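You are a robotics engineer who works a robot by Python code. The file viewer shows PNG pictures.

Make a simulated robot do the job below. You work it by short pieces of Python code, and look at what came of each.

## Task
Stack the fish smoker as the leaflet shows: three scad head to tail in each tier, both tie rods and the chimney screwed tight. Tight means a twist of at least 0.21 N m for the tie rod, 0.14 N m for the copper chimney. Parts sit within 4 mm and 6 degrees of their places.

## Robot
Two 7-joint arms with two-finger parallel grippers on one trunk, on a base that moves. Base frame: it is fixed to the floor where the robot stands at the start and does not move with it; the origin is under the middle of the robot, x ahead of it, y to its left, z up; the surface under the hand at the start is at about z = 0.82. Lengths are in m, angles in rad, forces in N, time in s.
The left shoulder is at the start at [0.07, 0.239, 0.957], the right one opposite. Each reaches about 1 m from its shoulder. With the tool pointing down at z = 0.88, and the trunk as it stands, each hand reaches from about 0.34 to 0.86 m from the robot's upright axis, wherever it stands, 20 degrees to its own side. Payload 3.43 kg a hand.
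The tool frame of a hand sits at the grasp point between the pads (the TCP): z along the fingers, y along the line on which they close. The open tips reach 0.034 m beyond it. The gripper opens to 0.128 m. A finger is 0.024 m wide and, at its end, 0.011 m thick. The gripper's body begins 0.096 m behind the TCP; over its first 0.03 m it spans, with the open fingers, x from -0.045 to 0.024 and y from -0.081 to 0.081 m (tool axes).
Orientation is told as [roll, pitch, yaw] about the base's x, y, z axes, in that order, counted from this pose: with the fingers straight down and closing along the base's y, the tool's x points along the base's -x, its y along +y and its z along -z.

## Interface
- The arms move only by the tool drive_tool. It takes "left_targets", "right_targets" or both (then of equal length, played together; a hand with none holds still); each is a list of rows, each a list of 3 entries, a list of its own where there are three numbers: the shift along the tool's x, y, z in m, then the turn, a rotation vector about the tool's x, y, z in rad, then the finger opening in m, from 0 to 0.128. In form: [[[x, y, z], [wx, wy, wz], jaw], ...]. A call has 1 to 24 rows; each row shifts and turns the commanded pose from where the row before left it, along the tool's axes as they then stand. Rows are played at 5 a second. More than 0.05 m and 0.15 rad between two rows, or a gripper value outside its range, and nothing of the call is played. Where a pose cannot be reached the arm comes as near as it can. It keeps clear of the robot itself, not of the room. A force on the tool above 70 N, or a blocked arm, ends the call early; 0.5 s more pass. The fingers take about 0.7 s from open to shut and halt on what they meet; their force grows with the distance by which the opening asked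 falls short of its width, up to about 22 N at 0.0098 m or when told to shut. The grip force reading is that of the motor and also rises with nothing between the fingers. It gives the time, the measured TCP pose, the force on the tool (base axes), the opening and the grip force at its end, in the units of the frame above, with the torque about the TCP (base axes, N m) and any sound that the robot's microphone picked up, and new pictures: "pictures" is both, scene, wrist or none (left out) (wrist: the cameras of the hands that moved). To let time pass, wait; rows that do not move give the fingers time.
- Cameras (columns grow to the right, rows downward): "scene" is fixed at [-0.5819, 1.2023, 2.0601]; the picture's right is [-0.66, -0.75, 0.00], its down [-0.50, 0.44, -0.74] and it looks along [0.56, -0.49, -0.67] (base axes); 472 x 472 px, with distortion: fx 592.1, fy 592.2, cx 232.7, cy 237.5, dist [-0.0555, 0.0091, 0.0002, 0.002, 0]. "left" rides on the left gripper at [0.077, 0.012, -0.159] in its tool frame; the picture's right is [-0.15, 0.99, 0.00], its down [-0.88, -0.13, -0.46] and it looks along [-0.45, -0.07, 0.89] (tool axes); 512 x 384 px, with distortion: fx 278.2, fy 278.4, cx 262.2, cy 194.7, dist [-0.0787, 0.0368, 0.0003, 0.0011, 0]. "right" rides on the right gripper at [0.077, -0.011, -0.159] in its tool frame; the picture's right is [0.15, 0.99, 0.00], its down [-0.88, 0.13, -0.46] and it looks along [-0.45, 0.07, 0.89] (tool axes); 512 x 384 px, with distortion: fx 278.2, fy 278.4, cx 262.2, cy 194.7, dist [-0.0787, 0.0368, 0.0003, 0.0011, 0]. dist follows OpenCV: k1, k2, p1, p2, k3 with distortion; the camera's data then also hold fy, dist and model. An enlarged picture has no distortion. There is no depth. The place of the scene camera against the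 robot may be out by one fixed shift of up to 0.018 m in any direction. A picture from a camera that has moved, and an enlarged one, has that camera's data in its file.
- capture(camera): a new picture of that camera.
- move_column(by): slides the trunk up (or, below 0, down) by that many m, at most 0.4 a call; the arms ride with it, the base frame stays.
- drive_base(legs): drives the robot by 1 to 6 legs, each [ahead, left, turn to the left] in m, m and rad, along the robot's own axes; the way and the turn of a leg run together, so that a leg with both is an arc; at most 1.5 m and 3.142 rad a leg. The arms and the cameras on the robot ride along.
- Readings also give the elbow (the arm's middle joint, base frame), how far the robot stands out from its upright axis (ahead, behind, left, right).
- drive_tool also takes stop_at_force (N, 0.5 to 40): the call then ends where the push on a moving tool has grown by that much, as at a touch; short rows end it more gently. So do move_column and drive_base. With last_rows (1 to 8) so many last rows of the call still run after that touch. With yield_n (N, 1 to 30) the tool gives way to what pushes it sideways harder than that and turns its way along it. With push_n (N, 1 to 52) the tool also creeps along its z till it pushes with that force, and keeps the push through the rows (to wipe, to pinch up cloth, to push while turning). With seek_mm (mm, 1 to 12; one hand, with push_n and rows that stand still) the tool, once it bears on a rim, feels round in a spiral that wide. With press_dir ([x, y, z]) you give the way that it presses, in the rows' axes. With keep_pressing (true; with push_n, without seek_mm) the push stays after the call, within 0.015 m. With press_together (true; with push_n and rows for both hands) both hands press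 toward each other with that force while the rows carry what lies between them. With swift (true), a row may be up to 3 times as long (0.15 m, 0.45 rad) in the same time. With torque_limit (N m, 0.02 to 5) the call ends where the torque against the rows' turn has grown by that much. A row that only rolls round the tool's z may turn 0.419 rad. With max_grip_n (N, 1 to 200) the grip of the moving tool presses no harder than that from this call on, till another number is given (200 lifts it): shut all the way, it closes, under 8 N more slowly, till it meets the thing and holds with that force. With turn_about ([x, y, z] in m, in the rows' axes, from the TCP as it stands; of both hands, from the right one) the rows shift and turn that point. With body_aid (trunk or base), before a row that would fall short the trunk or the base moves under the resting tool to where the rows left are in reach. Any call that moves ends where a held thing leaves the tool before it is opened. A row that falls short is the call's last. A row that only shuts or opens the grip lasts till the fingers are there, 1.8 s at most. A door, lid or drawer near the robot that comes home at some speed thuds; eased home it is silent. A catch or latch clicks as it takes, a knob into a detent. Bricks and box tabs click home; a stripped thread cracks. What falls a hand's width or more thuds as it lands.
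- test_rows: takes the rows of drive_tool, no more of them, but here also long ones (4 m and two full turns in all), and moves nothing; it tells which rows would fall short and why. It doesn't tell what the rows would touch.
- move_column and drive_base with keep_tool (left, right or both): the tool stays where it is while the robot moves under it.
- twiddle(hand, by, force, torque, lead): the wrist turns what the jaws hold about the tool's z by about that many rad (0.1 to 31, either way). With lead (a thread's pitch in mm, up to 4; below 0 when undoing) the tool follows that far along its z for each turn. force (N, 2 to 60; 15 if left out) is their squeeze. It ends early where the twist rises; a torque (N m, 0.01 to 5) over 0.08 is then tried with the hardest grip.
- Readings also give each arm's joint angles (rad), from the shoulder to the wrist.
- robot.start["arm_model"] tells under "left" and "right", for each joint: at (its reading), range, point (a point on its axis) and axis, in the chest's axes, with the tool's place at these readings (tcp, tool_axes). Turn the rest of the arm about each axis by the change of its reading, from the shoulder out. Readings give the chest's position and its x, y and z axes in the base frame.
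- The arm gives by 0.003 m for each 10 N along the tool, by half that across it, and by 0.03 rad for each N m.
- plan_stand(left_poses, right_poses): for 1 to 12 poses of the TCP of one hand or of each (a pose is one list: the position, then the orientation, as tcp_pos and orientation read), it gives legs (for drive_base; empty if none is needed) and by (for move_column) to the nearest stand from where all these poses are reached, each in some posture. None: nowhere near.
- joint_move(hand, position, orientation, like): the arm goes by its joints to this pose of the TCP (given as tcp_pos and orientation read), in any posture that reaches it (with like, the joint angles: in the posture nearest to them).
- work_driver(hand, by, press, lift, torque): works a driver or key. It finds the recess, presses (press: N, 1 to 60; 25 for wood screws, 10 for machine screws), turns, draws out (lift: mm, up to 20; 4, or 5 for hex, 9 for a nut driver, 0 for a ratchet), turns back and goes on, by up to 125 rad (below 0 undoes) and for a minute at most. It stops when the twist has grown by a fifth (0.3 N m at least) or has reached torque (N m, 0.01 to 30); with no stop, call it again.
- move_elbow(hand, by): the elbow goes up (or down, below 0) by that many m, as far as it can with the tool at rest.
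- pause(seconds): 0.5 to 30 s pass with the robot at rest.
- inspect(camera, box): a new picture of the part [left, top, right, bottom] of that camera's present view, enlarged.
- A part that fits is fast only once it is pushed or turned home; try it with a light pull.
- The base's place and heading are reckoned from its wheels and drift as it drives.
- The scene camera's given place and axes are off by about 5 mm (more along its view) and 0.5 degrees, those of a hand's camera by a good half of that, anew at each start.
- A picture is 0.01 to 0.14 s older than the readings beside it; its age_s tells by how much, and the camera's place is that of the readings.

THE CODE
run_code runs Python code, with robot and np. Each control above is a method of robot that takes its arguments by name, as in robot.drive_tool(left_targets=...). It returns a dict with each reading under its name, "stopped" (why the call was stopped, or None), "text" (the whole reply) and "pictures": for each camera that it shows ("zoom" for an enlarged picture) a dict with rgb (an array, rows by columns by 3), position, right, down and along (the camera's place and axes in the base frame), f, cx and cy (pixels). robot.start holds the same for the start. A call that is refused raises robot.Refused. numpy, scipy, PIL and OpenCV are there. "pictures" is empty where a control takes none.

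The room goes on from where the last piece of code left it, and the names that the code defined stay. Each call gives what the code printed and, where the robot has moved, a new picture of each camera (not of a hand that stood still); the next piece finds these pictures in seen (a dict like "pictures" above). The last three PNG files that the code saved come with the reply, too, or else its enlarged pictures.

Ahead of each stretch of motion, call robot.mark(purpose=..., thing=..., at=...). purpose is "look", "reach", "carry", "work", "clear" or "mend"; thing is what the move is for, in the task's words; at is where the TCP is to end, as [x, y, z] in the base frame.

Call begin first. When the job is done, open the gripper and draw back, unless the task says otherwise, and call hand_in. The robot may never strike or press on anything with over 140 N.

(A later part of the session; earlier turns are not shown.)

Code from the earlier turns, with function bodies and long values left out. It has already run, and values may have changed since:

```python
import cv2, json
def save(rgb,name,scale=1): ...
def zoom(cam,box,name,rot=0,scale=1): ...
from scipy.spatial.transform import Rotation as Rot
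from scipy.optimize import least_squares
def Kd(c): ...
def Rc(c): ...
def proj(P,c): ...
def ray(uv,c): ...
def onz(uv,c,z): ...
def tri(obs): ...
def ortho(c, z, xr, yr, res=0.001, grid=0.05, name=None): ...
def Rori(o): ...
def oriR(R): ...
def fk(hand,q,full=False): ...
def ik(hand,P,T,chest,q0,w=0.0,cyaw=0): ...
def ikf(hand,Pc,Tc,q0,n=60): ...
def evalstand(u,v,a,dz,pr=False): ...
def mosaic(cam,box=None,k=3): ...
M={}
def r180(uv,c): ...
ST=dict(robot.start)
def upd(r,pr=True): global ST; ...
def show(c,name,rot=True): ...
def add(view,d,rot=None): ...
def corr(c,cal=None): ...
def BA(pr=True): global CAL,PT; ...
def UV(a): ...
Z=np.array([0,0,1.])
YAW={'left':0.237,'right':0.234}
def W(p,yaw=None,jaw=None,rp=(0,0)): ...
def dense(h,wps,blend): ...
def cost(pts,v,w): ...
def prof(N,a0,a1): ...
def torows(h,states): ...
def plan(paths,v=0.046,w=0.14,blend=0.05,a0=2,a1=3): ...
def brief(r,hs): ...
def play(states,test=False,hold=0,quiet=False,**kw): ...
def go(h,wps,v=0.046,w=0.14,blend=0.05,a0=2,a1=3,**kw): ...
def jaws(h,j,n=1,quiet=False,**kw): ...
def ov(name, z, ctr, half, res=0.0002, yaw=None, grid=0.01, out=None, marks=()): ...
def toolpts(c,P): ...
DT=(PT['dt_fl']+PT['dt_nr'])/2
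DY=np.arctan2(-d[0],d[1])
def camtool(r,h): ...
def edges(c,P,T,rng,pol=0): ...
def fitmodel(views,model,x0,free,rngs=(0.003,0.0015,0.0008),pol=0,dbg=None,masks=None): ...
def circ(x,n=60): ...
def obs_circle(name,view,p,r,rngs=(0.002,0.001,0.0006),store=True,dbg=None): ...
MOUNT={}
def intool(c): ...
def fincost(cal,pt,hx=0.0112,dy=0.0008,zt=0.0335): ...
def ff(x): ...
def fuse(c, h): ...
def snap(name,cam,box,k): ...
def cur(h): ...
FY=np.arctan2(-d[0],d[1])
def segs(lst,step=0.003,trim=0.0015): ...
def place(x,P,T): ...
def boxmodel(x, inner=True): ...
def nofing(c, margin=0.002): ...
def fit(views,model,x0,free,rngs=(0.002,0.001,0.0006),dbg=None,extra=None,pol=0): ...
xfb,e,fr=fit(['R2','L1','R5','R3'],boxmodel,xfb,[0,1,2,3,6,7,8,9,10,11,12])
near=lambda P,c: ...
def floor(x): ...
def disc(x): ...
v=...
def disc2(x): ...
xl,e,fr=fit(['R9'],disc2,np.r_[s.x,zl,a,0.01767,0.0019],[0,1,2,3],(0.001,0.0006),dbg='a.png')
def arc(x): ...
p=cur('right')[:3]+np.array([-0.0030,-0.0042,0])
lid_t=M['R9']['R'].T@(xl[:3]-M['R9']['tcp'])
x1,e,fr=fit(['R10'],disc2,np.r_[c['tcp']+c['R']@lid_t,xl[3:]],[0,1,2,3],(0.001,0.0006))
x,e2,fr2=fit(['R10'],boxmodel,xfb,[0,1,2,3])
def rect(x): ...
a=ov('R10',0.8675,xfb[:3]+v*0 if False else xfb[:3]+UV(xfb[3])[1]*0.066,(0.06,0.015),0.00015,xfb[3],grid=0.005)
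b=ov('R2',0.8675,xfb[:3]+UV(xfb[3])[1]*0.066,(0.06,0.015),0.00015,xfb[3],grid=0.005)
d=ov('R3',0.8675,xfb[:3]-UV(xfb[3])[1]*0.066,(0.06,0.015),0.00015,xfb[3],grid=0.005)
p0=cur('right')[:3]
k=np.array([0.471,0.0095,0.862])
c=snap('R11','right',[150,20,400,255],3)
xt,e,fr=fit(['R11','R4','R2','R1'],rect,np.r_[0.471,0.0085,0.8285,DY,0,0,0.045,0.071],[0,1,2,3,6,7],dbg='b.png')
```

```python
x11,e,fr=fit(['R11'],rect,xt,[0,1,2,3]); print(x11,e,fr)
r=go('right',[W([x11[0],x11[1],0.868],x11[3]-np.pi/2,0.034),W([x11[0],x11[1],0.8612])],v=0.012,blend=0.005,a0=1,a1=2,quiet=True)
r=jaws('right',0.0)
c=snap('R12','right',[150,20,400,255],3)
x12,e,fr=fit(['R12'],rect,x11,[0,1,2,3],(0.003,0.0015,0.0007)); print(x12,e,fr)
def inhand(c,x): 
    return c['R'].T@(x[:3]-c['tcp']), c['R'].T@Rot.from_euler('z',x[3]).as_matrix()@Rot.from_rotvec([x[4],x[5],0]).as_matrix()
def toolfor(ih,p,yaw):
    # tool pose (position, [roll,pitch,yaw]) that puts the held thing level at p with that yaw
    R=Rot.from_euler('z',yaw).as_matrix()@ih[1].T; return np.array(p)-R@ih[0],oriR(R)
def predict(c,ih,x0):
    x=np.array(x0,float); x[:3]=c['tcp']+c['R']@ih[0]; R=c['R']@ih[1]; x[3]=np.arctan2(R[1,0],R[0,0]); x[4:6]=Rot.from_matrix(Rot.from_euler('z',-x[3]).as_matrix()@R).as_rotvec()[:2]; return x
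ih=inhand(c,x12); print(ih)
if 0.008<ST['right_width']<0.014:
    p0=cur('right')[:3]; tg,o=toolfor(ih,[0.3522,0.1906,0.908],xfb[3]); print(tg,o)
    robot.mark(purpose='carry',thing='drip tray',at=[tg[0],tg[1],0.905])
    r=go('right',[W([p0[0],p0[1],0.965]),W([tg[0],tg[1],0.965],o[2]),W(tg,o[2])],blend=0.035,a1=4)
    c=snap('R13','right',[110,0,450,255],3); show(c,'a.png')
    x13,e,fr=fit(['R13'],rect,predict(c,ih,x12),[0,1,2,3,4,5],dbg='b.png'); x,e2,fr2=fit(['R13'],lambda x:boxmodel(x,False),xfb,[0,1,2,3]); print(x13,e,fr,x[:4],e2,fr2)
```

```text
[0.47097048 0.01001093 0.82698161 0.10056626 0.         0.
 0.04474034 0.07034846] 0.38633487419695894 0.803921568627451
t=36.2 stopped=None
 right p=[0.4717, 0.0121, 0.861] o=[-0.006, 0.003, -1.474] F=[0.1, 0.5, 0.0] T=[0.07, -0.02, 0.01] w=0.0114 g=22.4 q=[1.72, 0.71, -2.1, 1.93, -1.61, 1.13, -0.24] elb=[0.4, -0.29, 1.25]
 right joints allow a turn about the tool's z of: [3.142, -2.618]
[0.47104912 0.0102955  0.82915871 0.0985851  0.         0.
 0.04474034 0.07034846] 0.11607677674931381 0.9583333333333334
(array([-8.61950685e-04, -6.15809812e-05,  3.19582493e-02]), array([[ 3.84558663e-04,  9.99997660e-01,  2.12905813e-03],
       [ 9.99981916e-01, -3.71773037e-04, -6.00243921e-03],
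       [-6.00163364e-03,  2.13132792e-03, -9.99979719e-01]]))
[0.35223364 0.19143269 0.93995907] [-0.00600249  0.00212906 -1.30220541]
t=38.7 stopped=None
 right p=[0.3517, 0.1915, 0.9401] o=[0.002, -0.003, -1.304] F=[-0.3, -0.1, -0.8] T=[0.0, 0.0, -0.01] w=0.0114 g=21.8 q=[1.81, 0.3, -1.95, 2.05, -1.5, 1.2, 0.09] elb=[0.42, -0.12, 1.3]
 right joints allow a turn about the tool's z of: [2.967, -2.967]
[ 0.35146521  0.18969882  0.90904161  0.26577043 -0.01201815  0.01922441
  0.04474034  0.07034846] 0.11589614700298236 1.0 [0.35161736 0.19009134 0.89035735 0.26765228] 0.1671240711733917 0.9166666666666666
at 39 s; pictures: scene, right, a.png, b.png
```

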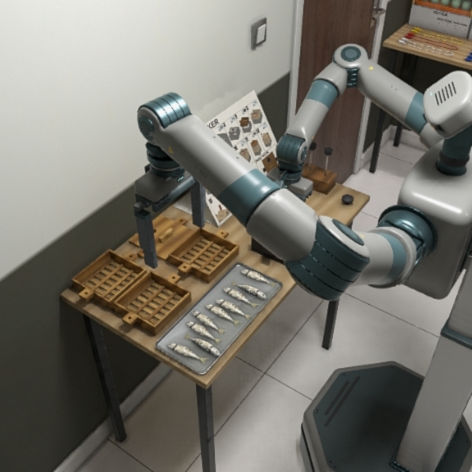

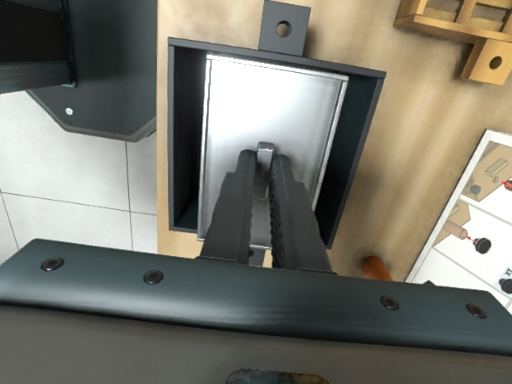

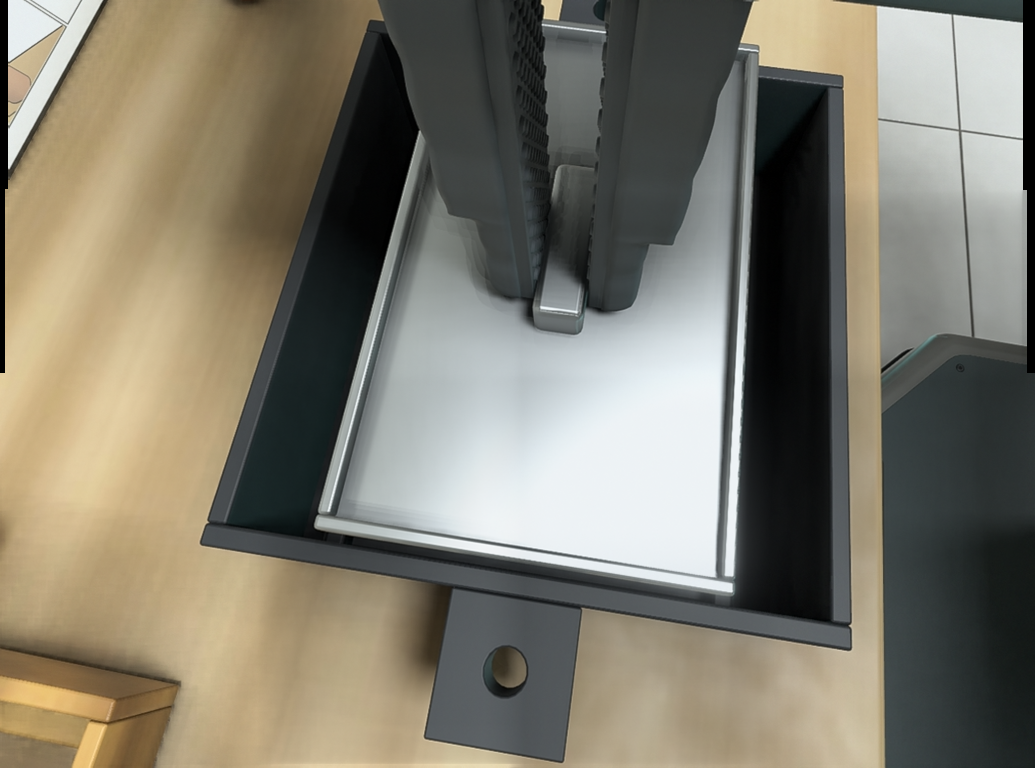

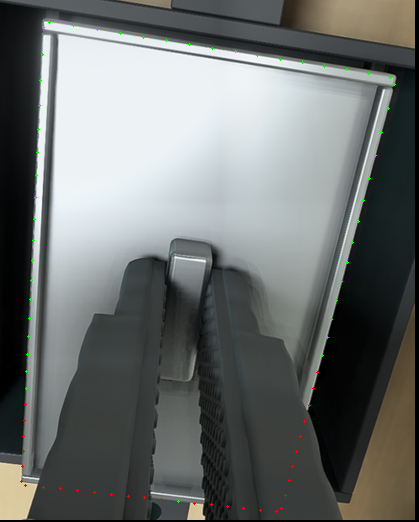

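```python
s=cur('right'); p=s[:3]+np.array([0.0001,0.0003,0])
r=go('right',[W([p[0],p[1],0.896],s[5]+0.002,rp=s[3:5])],v=0.005,a0=1,a1=1,stop_at_force=3)
c=snap('R14','right',[110,0,450,255],3); show(c,'a.png')
x14,e,fr=fit(['R14'],rect,predict(c,ih,x12),[0,1,2,3]); x,e2,fr2=fit(['R14'],lambda x:boxmodel(x,False),xfb,[0,1,2,3]); print(x14,e,fr,x[:4],e2,fr2)
```

```text
t=41.1 stopped=stopped in row 10 (right hand): the force on the tool changed by as much as was asked; the commanded pose now lies on the row's line, as far along as the tool got
 right p=[0.3523, 0.1925, 0.9058] o=[0.002, -0.004, -1.303] F=[-1.0, 0.3, -0.6] T=[0.0, 0.06, 0.06] w=0.0114 g=21.9 q=[1.76, 0.29, -2.0, 2.03, -1.57, 1.16, 0.1] elb=[0.43, -0.11, 1.28]
 right joints allow a turn about the tool's z of: [2.793, -2.967] | stopped in row 10 (right hand): the force on the tool changed by as much as was asked; the commanded pose now lies on the row's line, as far along as the tool got
[ 0.35203547  0.19113675  0.87326504  0.26761896 -0.00622157 -0.00831706
  0.04474034  0.07034846] 0.10763628724118568 1.0 [0.35096481 0.190895   0.89007504 0.2673302 ] 0.15125489180745672 0.9252336448598131
at 41 s; pictures: scene, right, a.png
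```

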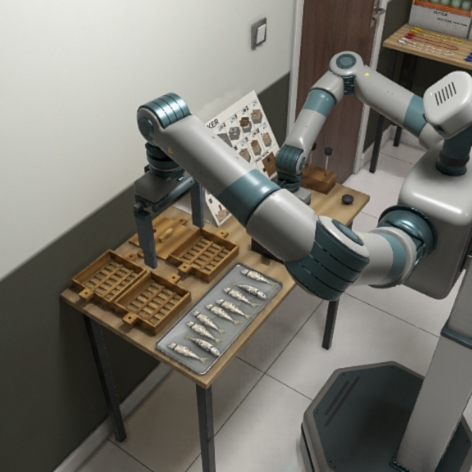

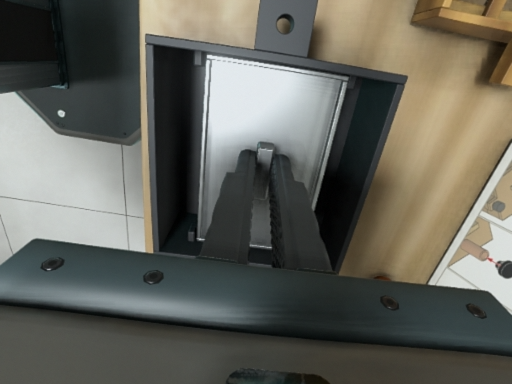

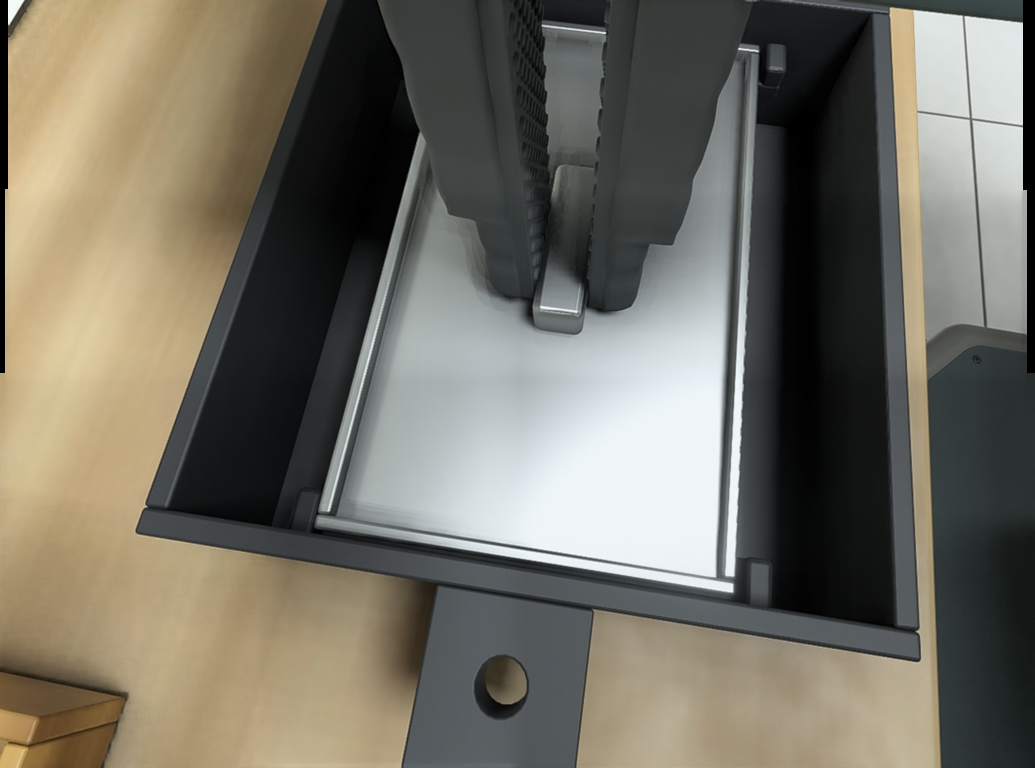

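```python
M['R1']['w']=0.128
def tierx(k):
    a,b=PT[k+'_l'],PT[k+'_r']; d=a-b; return np.r_[(a+b)/2,np.arctan2(-d[0],d[1]),0,0,xfb[6:]]
XT={}
for k,vs in [('A',['R1','L1','L0']),('B',['R1','L1','L0']),('C',['R1','L1','L0'])]:
    x,e,fr=fit(vs,boxmodel,tierx(k),[0,1,2,3,6,7,8,9,10,11,12],(0.0015,0.001,0.0006)); XT[k]=x; print(k,x.round(4),np.degrees(x[3]).round(2),round(e,2),round(fr,2))
a=ov('R1',0.833,XT['A'],(0.085,0.11),0.00025,XT['A'][3]); b=ov('L1',0.833,XT['B'],(0.085,0.11),0.00025,XT['B'][3]); save(np.hstack([a,b]),'a.png')
r=robot.inspect(camera='scene',box=[112,262,192,342]); save(r['pictures']['zoom']['rgb'],'b.png',2)
```

```text
A [0.4675 0.4183 0.8624 0.2458 0.     0.     0.0749 0.0773 0.0921 0.0148
 0.1064 0.0046 0.0046] 14.08 0.17 0.99
B [0.4105 0.6466 0.862  0.2458 0.     0.     0.0751 0.0775 0.0923 0.0149
 0.1066 0.0046 0.0047] 14.08 0.24 0.99
C [0.5658 0.6903 0.8622 0.2455 0.     0.     0.0752 0.0775 0.0922 0.015
 0.1067 0.0046 0.0047] 14.06 0.24 0.99
at 41 s; pictures: a.png, b.png
```

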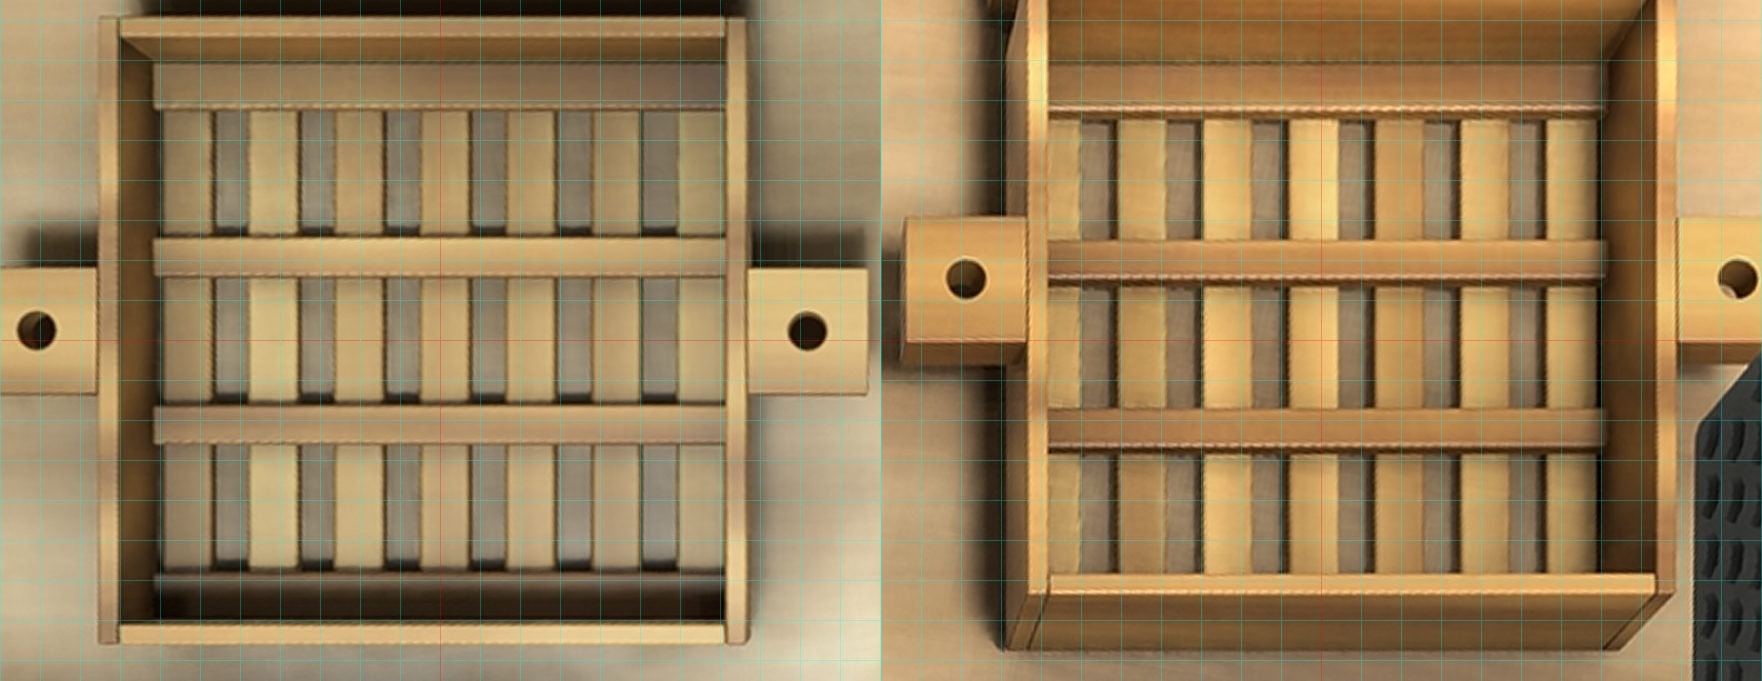

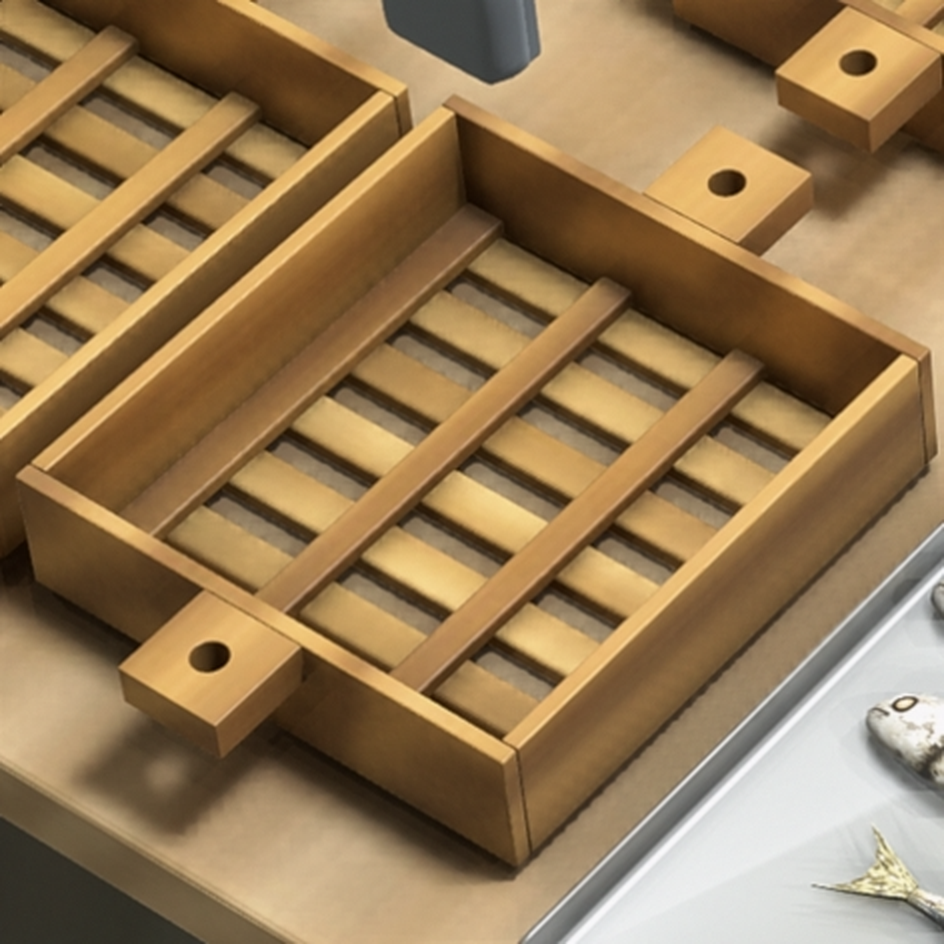

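```python
FU,FV=UV(xfb[3]); F0=np.array([xfb[0],xfb[1],0])
def TF(u,v,z): return F0+FU*u+FV*v+Z*z
def wallgrip(x,z): u,v=UV(x[3]); p=x[:3]-u*0.0727; return np.array([p[0],p[1],z])
p0=cur('right')[:3]
oR=np.array([0,-0.47,xfb[3]+np.radians(72)]); Rr=Rori(oR); camp=TF(-0.08,-0.39,1.27); pR=camp-Rr@MOUNT['right'][0]; print(pR)
gA=wallgrip(XT['A'],0.905)
paths={'right':[W([p0[0],p0[1],0.99],None,0.05),W(pR,oR[2],0.128,rp=oR[:2])],'left':[W([gA[0]-0.03,gA[1]+0.05,1.02],XT['A'][3]-np.pi/2+0.15,0.04),W(gA,XT['A'][3]-np.pi/2,0.026)]}
stt=plan(paths,w=0.145,blend=0.06,a1=4); play(stt,test=True)
q=np.array(ST['right_joint angles']); ch=np.array(ST['chest position']); Rz=Rot.from_euler('z',0.234).as_matrix()
for s in stt['right']: q,e,m=ikf('right',Rz.T@(s[:3]-ch),Rz.T@Rori(s[3:6]),q,10)
print(q.round(2),e)
cc=dict(intool(M['R14'])); cc['position']=camp; cc['right'],cc['down'],cc['along']=MOUNT['right'][1]@Rr.T; cc.update(f=278.2,cx=262.2,cy=194.7)
for z in (0.89,1.0): print(proj([TF(a,b,z) for a,b in [(-.075,-.077),(.075,-.077),(.075,.077),(-.075,.077),(0,-.107)]],cc).round())
```

```text
[ 0.37400824 -0.06542132  1.16347093]
24 rows: left hand would fall short: row 21, 22, 23, 24 (row 21: joint 1, 2 at its end (1 is at the shoulder); short by 0.01 m and 0.017 rad; another posture of the arm reaches the last pose; with body_aid the robot looks for a place from which the rows are in reach)
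right hand would fall short: row 23 (row 23: joint 6, 7 at its end (1 is at the shoulder); short by 0.006 m and 0.052 rad; another posture of the arm reaches the last pose; with body_aid the robot looks for a place from which the rows are in reach)
[ 1.28  1.12 -0.65  2.23 -1.17  1.7  -3.  ] 0.07865245564564843
[[308. 123.]
 [223. 132.]
 [244. 185.]
 [312. 181.]
 [261. 114.]]
[[310. 173.]
 [213. 179.]
 [238. 228.]
 [314. 226.]
 [256. 162.]]
at 41 s; pictures: scene
```

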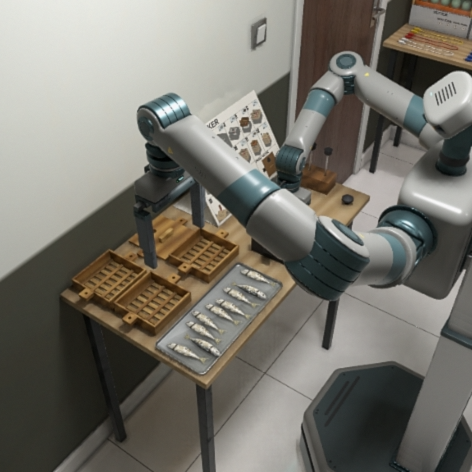

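```python
cands=[]
for ydeg in [20,35,50]:
  for cu,cv_,cz in [(-0.10,-0.36,1.28),(-0.12,-0.33,1.28),(-0.06,-0.36,1.28)]:
    camp=TF(cu,cv_,cz); yaw=xfb[3]+np.radians(ydeg)
    def f(y):
        Rr=Rori([y[0],y[1],yaw]); cc['position']=camp; cc['right'],cc['down'],cc['along']=MOUNT['right'][1]@Rr.T
        return np.r_[(proj(TF(0,0,0.95),cc)[0]-[272,150])/100]
    y=least_squares(f,[0.3,-0.3]).x; f(y); Rr=Rori([y[0],y[1],yaw]); pR=camp-Rr@MOUNT['right'][0]
    pp=np.vstack([proj([TF(a,b,z) for a,b in [(-.075,-.077),(.075,-.077),(.075,.077),(-.075,.077)]],cc) for z in (0.89,1.0)])
    st=plan({'right':[W([p0[0],p0[1],0.99],None,0.05),W(pR,yaw,0.128,rp=y)]},w=0.145,blend=0.06,a1=4)
    q=np.array(ST['right_joint angles'])
    for s in st['right']: q,e,m=ikf('right',Rz.T@(s[:3]-ch),Rz.T@Rori(s[3:6]),q,10)
    cands.append((pR,y,yaw)); print(len(cands)-1,ydeg,(cu,cv_),y.round(2),pR.round(3),pp.min(0).round(),pp.max(0).round(),q.round(2),round(e,3),robot.test_rows(right_targets=torows('right',st['right'][:24]))['text'][:90])
qs=np.array(ST['left_joint angles']); pL=wallgrip(XT['A'],1.0)
qe,e,m=ikf('left',Rz.T@(pL-ch),Rz.T@Rori([0,0,XT['A'][3]-np.pi/2]),np.array([1.3,0.6,-1.5,1.7,1.4,-1.4,-0.3]),40); print(qe.round(2),e)
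for t in np.linspace(0,1,7):
    P,T,pts,ax=fk('left',qs+(qe-qs)*t,True); print((Rz@P+ch).round(2),(Rz@T[:,2]).round(2),(Rz@pts[3]+ch).round(2))
```

```text
0 20 (-0.1, -0.36) [ 0.61 -0.19] [ 0.375 -0.043  1.174] [204.  80.] [338. 205.] [ 1.76  1.21 -1.35  2.09 -0.87  1.41 -2.63] 0.0 every row is in reach
1 20 (-0.12, -0.33) [ 0.54 -0.23] [ 0.357 -0.024  1.171] [202.  77.] [342. 207.] [ 1.79  1.19 -1.35  2.19 -0.95  1.36 -2.52] 0.0 every row is in reach
2 20 (-0.06, -0.36) [ 0.66 -0.09] [ 0.4   -0.035  1.17 ] [203.  81.] [337. 205.] [ 1.72  1.13 -1.36  1.95 -0.83  1.48 -2.65] 0.0 every row is in reach
3 35 (-0.1, -0.36) [ 0.44 -0.37] [ 0.369 -0.039  1.179] [204.  74.] [337. 208.] [ 1.81  1.2  -1.35  2.15 -0.95  1.4  -2.84] 0.0 every row is in reach
4 35 (-0.12, -0.33) [ 0.37 -0.38] [ 0.352 -0.019  1.175] [203.  71.] [340. 210.] [ 1.85  1.17 -1.36  2.25 -1.02  1.36 -2.71] 0.0 every row is in reach
5 35 (-0.06, -0.36) [ 0.51 -0.3 ] [ 0.395 -0.03   1.175] [202.  74.] [338. 210.] [ 1.78  1.13 -1.37  2.02 -0.91  1.46 -2.88] 0.0 every row is in reach
6 50 (-0.1, -0.36) [ 0.25 -0.48] [ 0.364 -0.036  1.182] [210.  76.] [331. 206.] [ 1.84  1.21 -1.34  2.21 -1.02  1.39 -3.  ] 0.005 every row is in reach
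7 50 (-0.12, -0.33) [ 0.18 -0.47] [ 0.346 -0.017  1.178] [208.  73.] [334. 208.] [ 1.89  1.17 -1.37  2.31 -1.08  1.35 -2.88] 0.0 every row is in reach
8 50 (-0.06, -0.36) [ 0.32 -0.43] [ 0.389 -0.027  1.179] [207.  74.] [332. 209.] [ 1.73  1.13 -1.25  2.09 -1.    1.48 -3.  ] 0.017 every row is in reach
[ 1.71  0.66 -1.7   1.89  1.66 -1.5  -0.33] 1.548090984393434e-16
[0.12 0.74 1.35] [ 0.  0. -1.] [-0.19  0.68  1.47]
[0.1  0.79 1.23] [ 0.08 -0.17 -0.98] [-0.23  0.73  1.37]
[0.14 0.77 1.12] [ 0.1  -0.33 -0.94] [-0.2   0.77  1.26]
[0.22 0.7  1.03] [ 0.05 -0.42 -0.91] [-0.13  0.78  1.18]
[0.3  0.59 1.  ] [-0.02 -0.4  -0.92] [-0.02  0.77  1.16]
[0.36 0.48 0.99] [-0.05 -0.25 -0.97] [0.1  0.73 1.18]
[0.4 0.4 1. ] [-0. -0. -1.] [0.19 0.66 1.26]
at 41 s; pictures: scene
```

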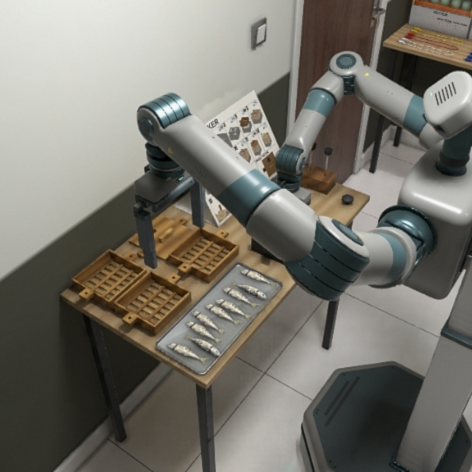

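```python
pR,y,yaw=cands[0]
robot.mark(purpose='clear',thing='drip tray',at=pR.tolist())
r=jaws('right',0.032,quiet=True)
r=go('right',[W([p0[0],p0[1],1.0],None,0.05),W(pR,yaw,0.128,rp=y)],w=0.145,blend=0.06,a1=3)
robot.mark(purpose='reach',thing='first tier',at=wallgrip(XT['A'],0.872).tolist())
pL=wallgrip(XT['A'],0.97); yA=XT['A'][3]-np.pi/2
r=upd(robot.joint_move(hand='left',position=pL.tolist(),orientation=[0,0,float(yA)],like=[1.6,0.65,-1.7,1.9,1.6,-1.5,-0.33]),False); YAW['left']=yA; brief(r,['left'])
```

```text
t=46.4 stopped=None
 right p=[0.3754, -0.0464, 1.1733] o=[0.617, -0.2, 0.621] F=[-0.1, 0.0, -0.1] T=[-0.01, -0.01, 0.02] w=0.1270 g=0.1 q=[1.92, 1.24, -1.54, 2.09, -0.84, 1.36, -2.69] elb=[0.25, -0.46, 1.27]
 right joints allow a turn about the tool's z of: [5.934, -0.349]
t=53.2 stopped=None
 left p=[0.3972, 0.4015, 0.9693] o=[-0.001, 0.001, -1.325] F=[0.1, -0.1, -0.7] T=[-0.02, 0.02, 0.0] w=0.1283 g=0.0 q=[1.59, 0.66, -1.61, 1.9, 1.57, -1.53, -0.32] elb=[0.19, 0.67, 1.22]
at 53 s; pictures: scene, right, left
```

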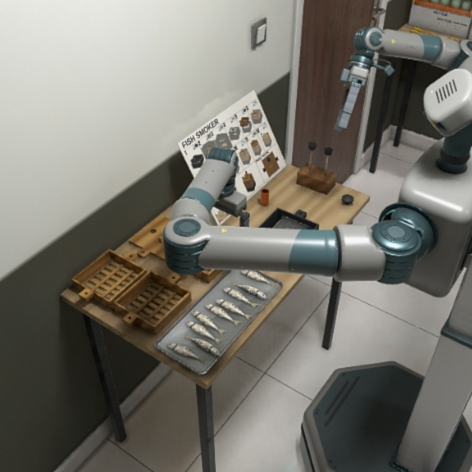

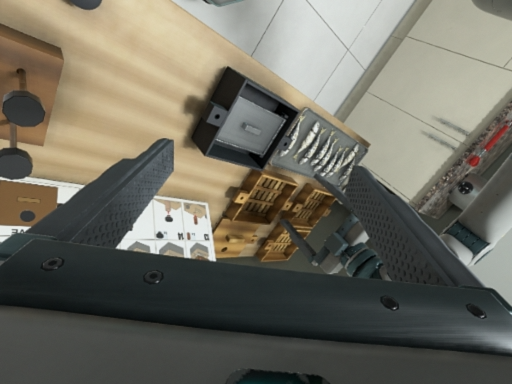

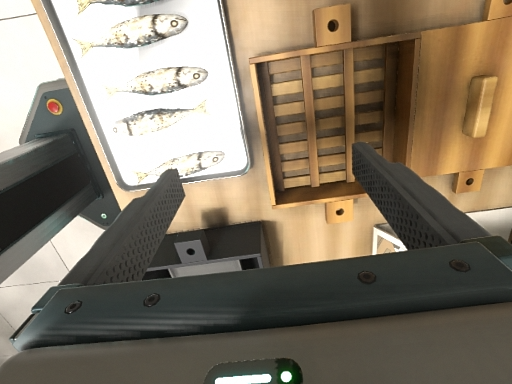

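```python
c=snap('L2','left',[60,0,512,280],3); show(c,'a.png')
c=snap('R15','right',[180,55,310,185],5); show(c,'b.png')
snap('R15b','right',[0,0,110,190],4)
x,e,fr=fit(['L2'],boxmodel,XT['A'],[0,1,2,3],(0.003,0.0015,0.0007)); print(x[:4],XT['A'][:4],e,fr); xA=x
x,e,fr=fit(['R15'],boxmodel,xfb,[0,1,2,3],(0.003,0.0015,0.0007)); print(x[:4],xfb[:4],e,fr); xfbR=x
x,e,fr=fit(['R15'],rect,x14,[0,1,2,3],(0.002,0.001,0.0007)); print('tray',x[:4],e,fr)
```

```text
[0.46686327 0.41876339 0.86281684 0.24644915] [0.46754565 0.41832865 0.86238945 0.24581955] 0.30371539619452836 0.9053497942386831
[0.3529141  0.18917948 0.88872727 0.26806999] [0.35252469 0.19074178 0.89055015 0.26897547] 0.2409281523525371 0.9926470588235294
tray [0.35243558 0.19403678 0.87184194 0.26616138] 0.11019301234594381 0.8888888888888888
at 53 s; pictures: a.png, b.png
```

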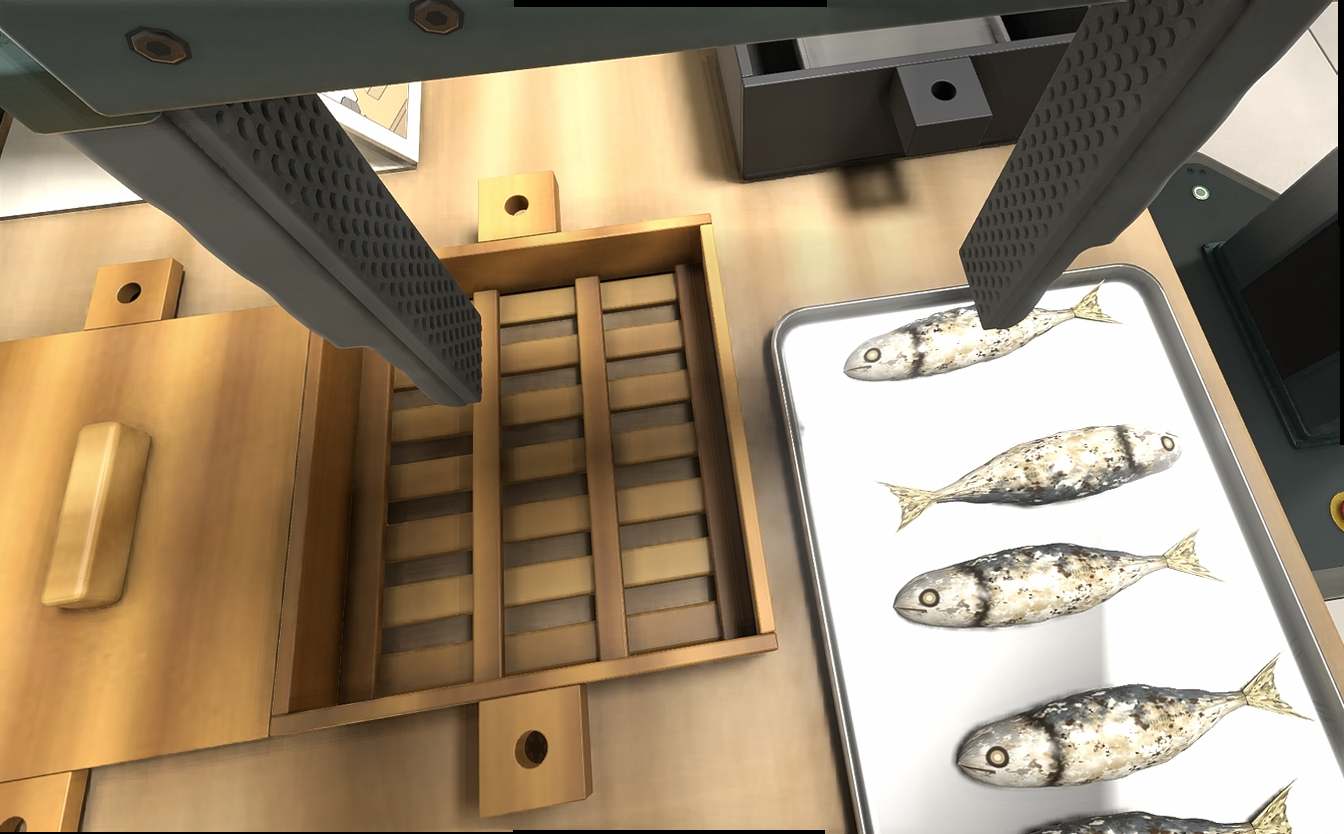

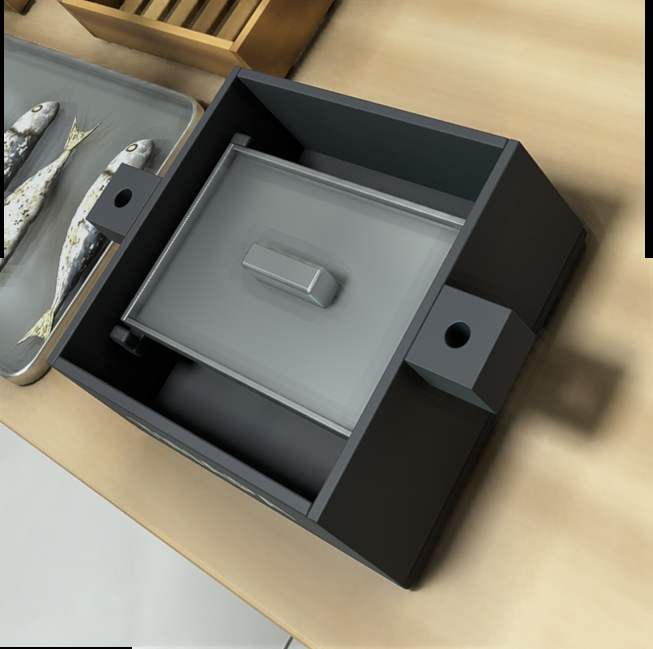

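```python
print('tray handle',onz(r180((283,270),M['R15']),corr(M['R15']),0.881).round(4))
g=wallgrip(xA,0.8725); yA=xA[3]-np.pi/2
st=plan({'left':[W([g[0],g[1],0.92],yA,0.026),W(g)]},v=0.02,blend=0.02,a1=3); st['left'][:,6]=np.maximum(0.026,0.128-0.03*np.arange(1,len(st['left'])+1)); print(len(st['left']))
r=play(st)
r=jaws('left',0.0)
c=snap('L3','left',[170,0,512,255],3); show(c,'a.png')
x,e,fr=fit(['L3'],boxmodel,xA,[0,1,2,3],(0.003,0.0015,0.0007)); print(x[:4],e,fr); ih=inhand(c,x); print(ih)
```

```text
tray handle [0.3531 0.1864 0.881 ]
8
t=55.3 stopped=None
 left p=[0.3965, 0.4007, 0.8737] o=[0.0, -0.005, -1.325] F=[0.8, 1.2, -0.6] T=[0.0, -0.02, -0.02] w=0.0257 g=0.0 q=[1.44, 0.65, -1.67, 1.87, 1.42, -1.43, -0.33] elb=[0.19, 0.66, 1.16]
 left joints allow a turn about the tool's z of: [2.618, -3.316]
t=55.8 stopped=None
 left p=[0.3964, 0.3993, 0.8743] o=[0.0, -0.003, -1.325] F=[-0.5, 1.1, 0.1] T=[-0.06, -0.05, 0.02] w=0.0046 g=22.2 q=[1.44, 0.65, -1.67, 1.87, 1.42, -1.43, -0.33] elb=[0.18, 0.66, 1.16]
 left joints allow a turn about the tool's z of: [2.618, -3.316]
[0.46671506 0.41806482 0.86317305 0.2480647 ] 0.39242563308707007 0.9316239316239316
(array([0.00111242, 0.07280988, 0.00971038]), array([[ 1.05229156e-03,  9.99996438e-01, -2.45290804e-03],
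       [ 9.99999429e-01, -1.05183399e-03,  1.87824549e-04],
       [ 1.85243827e-04, -2.45310429e-03, -9.99996974e-01]]))
at 56 s; pictures: scene, left, a.png
```

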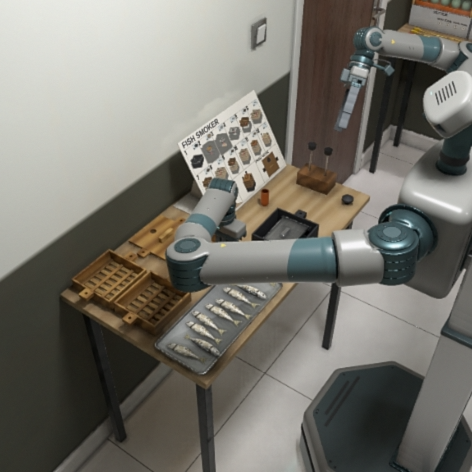

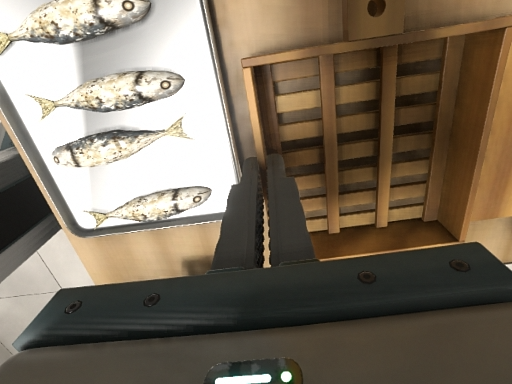

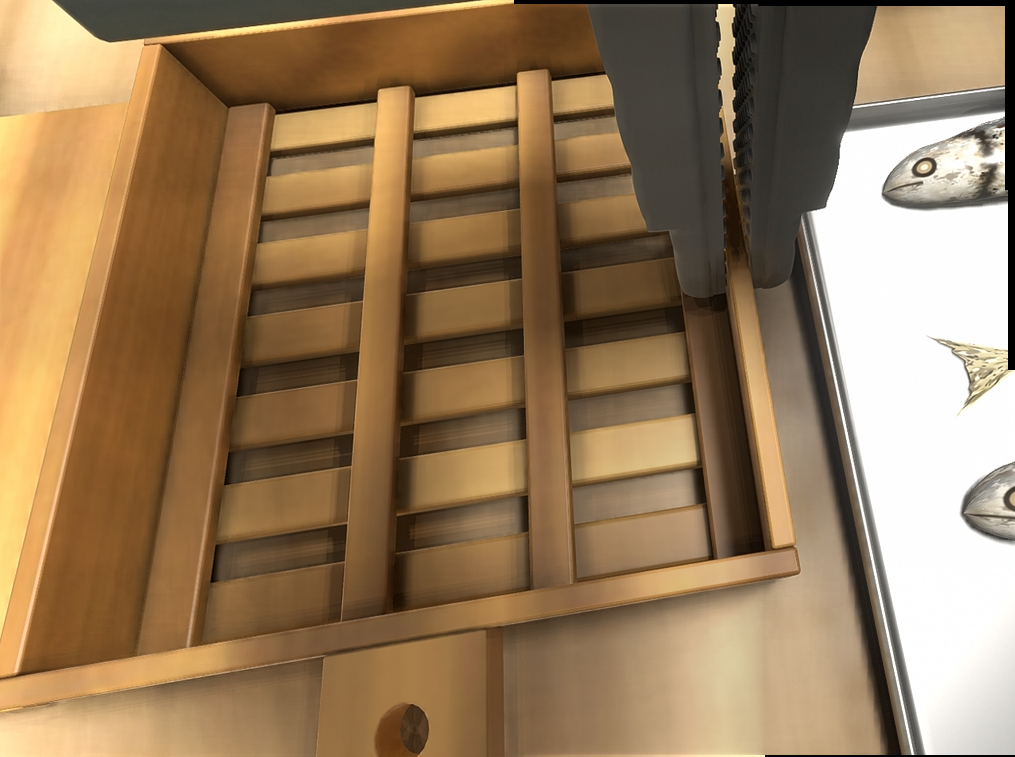

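```python
p0=cur('left')[:3]; tg,o=toolfor(ih,[xfb[0],xfb[1],0.946],xfb[3]); print(tg,o)
robot.mark(purpose='carry',thing='first tier',at=[tg[0],tg[1],tg[2]-0.019])
r=go('left',[W([p0[0],p0[1],0.98]),W([tg[0],tg[1],0.98],o[2]),W(tg,o[2])],v=0.036,blend=0.03,a0=3,a1=4)
c=snap('L4','left',[170,0,512,255],3)
x,e,fr=fit(['L4'],boxmodel,predict(c,ih,xA),[0,1,2,3,4,5],(0.004,0.002,0.001,0.0006),dbg='a.png'); print(x[:6],e,fr); ih4=inhand(c,x); print(ih4); xL4=x
c=snap('R16','right',[180,55,330,205],5); show(c,'b.png')
```

```text
[0.2825989 0.1704166 0.9556994] [ 1.87825115e-04 -2.45291050e-03 -1.30287315e+00]
t=59.1 stopped=None
 left p=[0.2839, 0.1703, 0.9542] o=[-0.004, 0.004, -1.306] F=[0.3, -0.1, -2.1] T=[-0.05, 0.1, -0.02] w=0.0046 g=21.6 q=[1.57, 0.22, -1.62, 2.15, 1.54, -1.53, 0.4] elb=[0.29, 0.51, 1.21]
 left joints allow a turn about the tool's z of: [3.316, -2.618]
[0.35397988 0.18972677 0.94331294 0.26265805 0.00304478 0.00681382] 0.17732634709922157 0.8620689655172413
(array([0.000992  , 0.0727203 , 0.01000177]), array([[-0.0030715 ,  0.99999425,  0.00143742],
       [ 0.99999027,  0.00306693,  0.00317231],
       [ 0.00316788,  0.00144715, -0.99999394]]))
at 59 s; pictures: scene, left, a.png, b.png
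```

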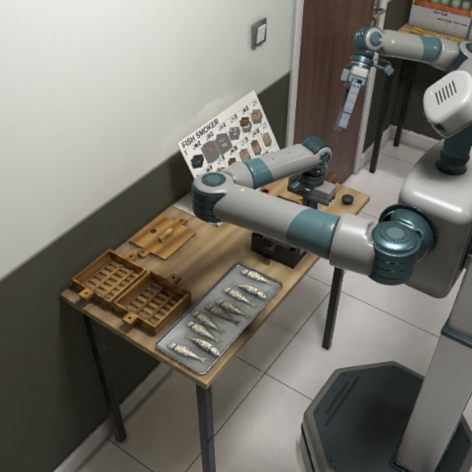

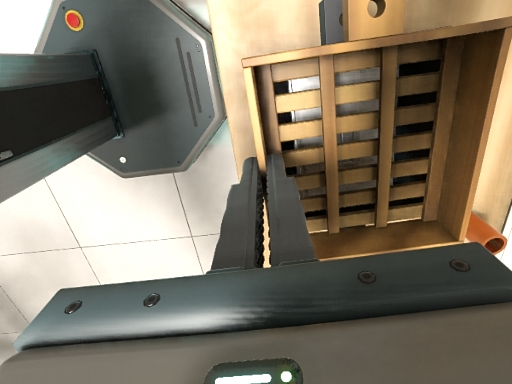

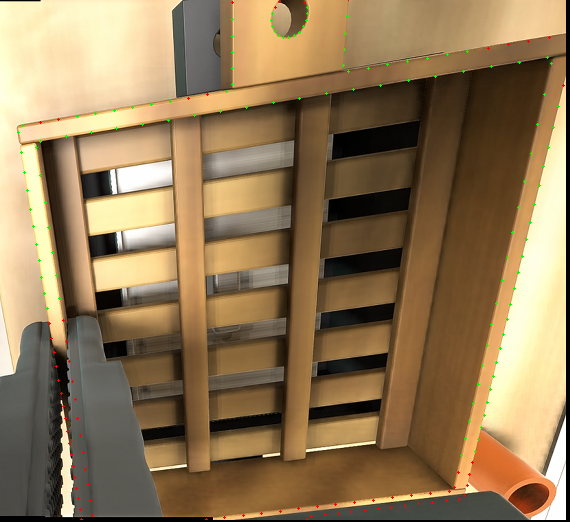

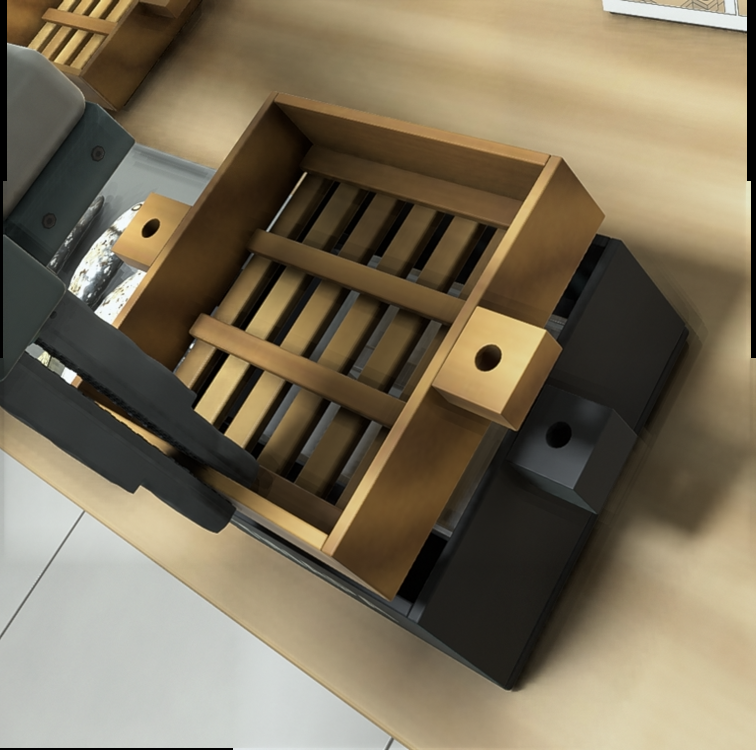

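```python
def notleft(P,c):
    # hide what the left hand covers in another camera
    s=cur('left'); R=Rori(s[3:6]); w=ST['left_width']/2; uv=proj(P,c); ok=np.ones(len(P),bool)
    for Q in ([[x,y,z] for x in(-.014,.014) for y in(-w-.022,w+.022) for z in(-.1,.036)],[[x,y,z] for x in(-.048,.03) for y in(-.085,.085) for z in(-.2,-.094)]):
        pl=cv2.convexHull(proj(s[:3]+np.array(Q)@R.T,c).astype(np.float32)); ok&=np.array([cv2.pointPolygonTest(pl,(float(a),float(b)),False)<0 for a,b in uv])
    return ok
xt_,e,fr=fit(['R16'],boxmodel,np.r_[xL4[:6],xfb[6:]],[0,1,2,3,4,5],(0.003,0.0015,0.0007),extra=notleft,dbg='a.png'); print('tier',xt_[:6],e,fr)
rightpart=lambda P,c:((P-F0)@FV<-0.0725)
xf_,e,fr=fit(['R16'],boxmodel,xfbR,[0,1,3],(0.002,0.001,0.0007),extra=rightpart,dbg='b.png'); print('fb',xf_[:4],xfbR[:4],e,fr)
print(M['R16']['position']-M['R15']['position'], Rot.from_matrix(Rc(M['R16']).T@Rc(M['R15'])).as_rotvec())
def hole(x,s): return place(x,np.array([[0,s*x[8],0.]]),np.zeros((1,3)))[0][0]
print(hole(xt_,-1),hole(xf_,-1),hole(xt_,-1)-hole(xf_,-1))
```

```text
tier [0.35410804 0.18924357 0.94174198 0.26354739 0.00790818 0.00644535] 0.2513310077487717 0.9951219512195122
fb [0.35270844 0.18899799 0.88872727 0.26994122] [0.3529141  0.18917948 0.88872727 0.26806999] 0.28098902887155164 0.9887640449438202
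[ 0.00025283 -0.00020344 -0.0001019 ] [ 1.12486346e-05 -1.39841921e-05  9.26427328e-05]
[0.37812652 0.10021905 0.94101277] [0.37729867 0.1001267  0.88872727] [8.27850967e-04 9.23446099e-05 5.22855069e-02]
at 59 s; pictures: a.png, b.png
```

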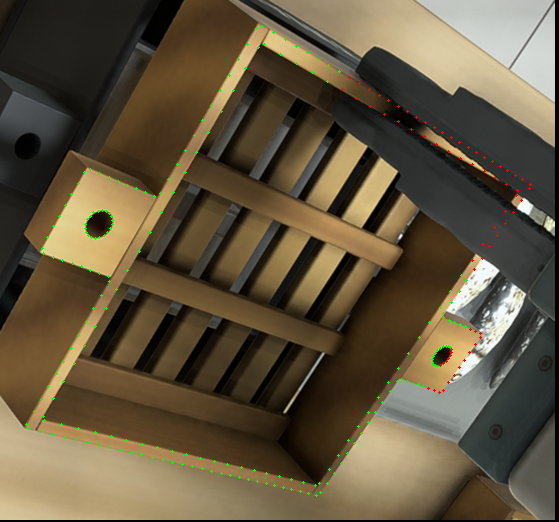

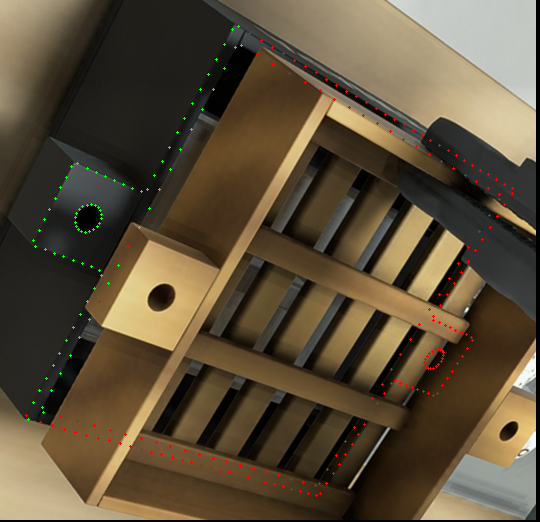

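```python
tg,o=toolfor(ih4,[0.3526,0.1901,0.9375],0.2682); print(tg,o,cur('left'))
r=go('left',[W(tg,o[2],rp=o[:2]),W(tg-Z*0.017,o[2],rp=o[:2])],v=0.004,blend=0.002,a0=1,a1=1,stop_at_force=4)
c=snap('L5','left',[170,0,512,255],3)
x,e,fr=fit(['L5'],boxmodel,predict(c,ih4,xA),[0,1,2,3,4,5],(0.002,0.001,0.0006)); print(x[:6],e,fr)
c=snap('R17','right',[180,55,330,205],5); show(c,'b.png')
xt_,e,fr=fit(['R17'],boxmodel,np.r_[x[:6],xfb[6:]],[0,1,2,3,4,5],(0.003,0.0015,0.0007),extra=notleft); print('tier',xt_[:6],e,fr)
```

```text
[0.28277837 0.16963645 0.9472696 ] [ 0.00317231  0.00143742 -1.29952482] [ 0.28411973  0.16963875  0.95357421 -0.00363218  0.00450306 -1.30508698
  0.        ]
t=60.9 stopped=stopped in row 7 (left hand): the force on the tool changed by as much as was asked; the commanded pose now lies on the row's line, as far along as the tool got
 left p=[0.2828, 0.1714, 0.9415] o=[0.006, 0.002, -1.297] F=[-0.1, -1.1, -1.4] T=[-0.05, 0.1, -0.05] w=0.0046 g=22.2 q=[1.54, 0.22, -1.64, 2.16, 1.5, -1.52, 0.42] elb=[0.29, 0.51, 1.2]
 left joints allow a turn about the tool's z of: [3.316, -2.618] | stopped in row 7 (left hand): the force on the tool changed by as much as was asked; the commanded pose now lies on the row's line, as far along as the tool got
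[ 3.51878519e-01  1.91288320e-01  9.31274476e-01  2.69897916e-01
 -3.64772162e-03 -9.60286454e-05] 0.20101749077464592 0.824
tier [3.51470644e-01 1.94584948e-01 9.28735510e-01 2.68120360e-01
 2.34361817e-03 6.44592195e-04] 0.270714336205628 0.9724137931034482
at 61 s; pictures: scene, left, b.png
```

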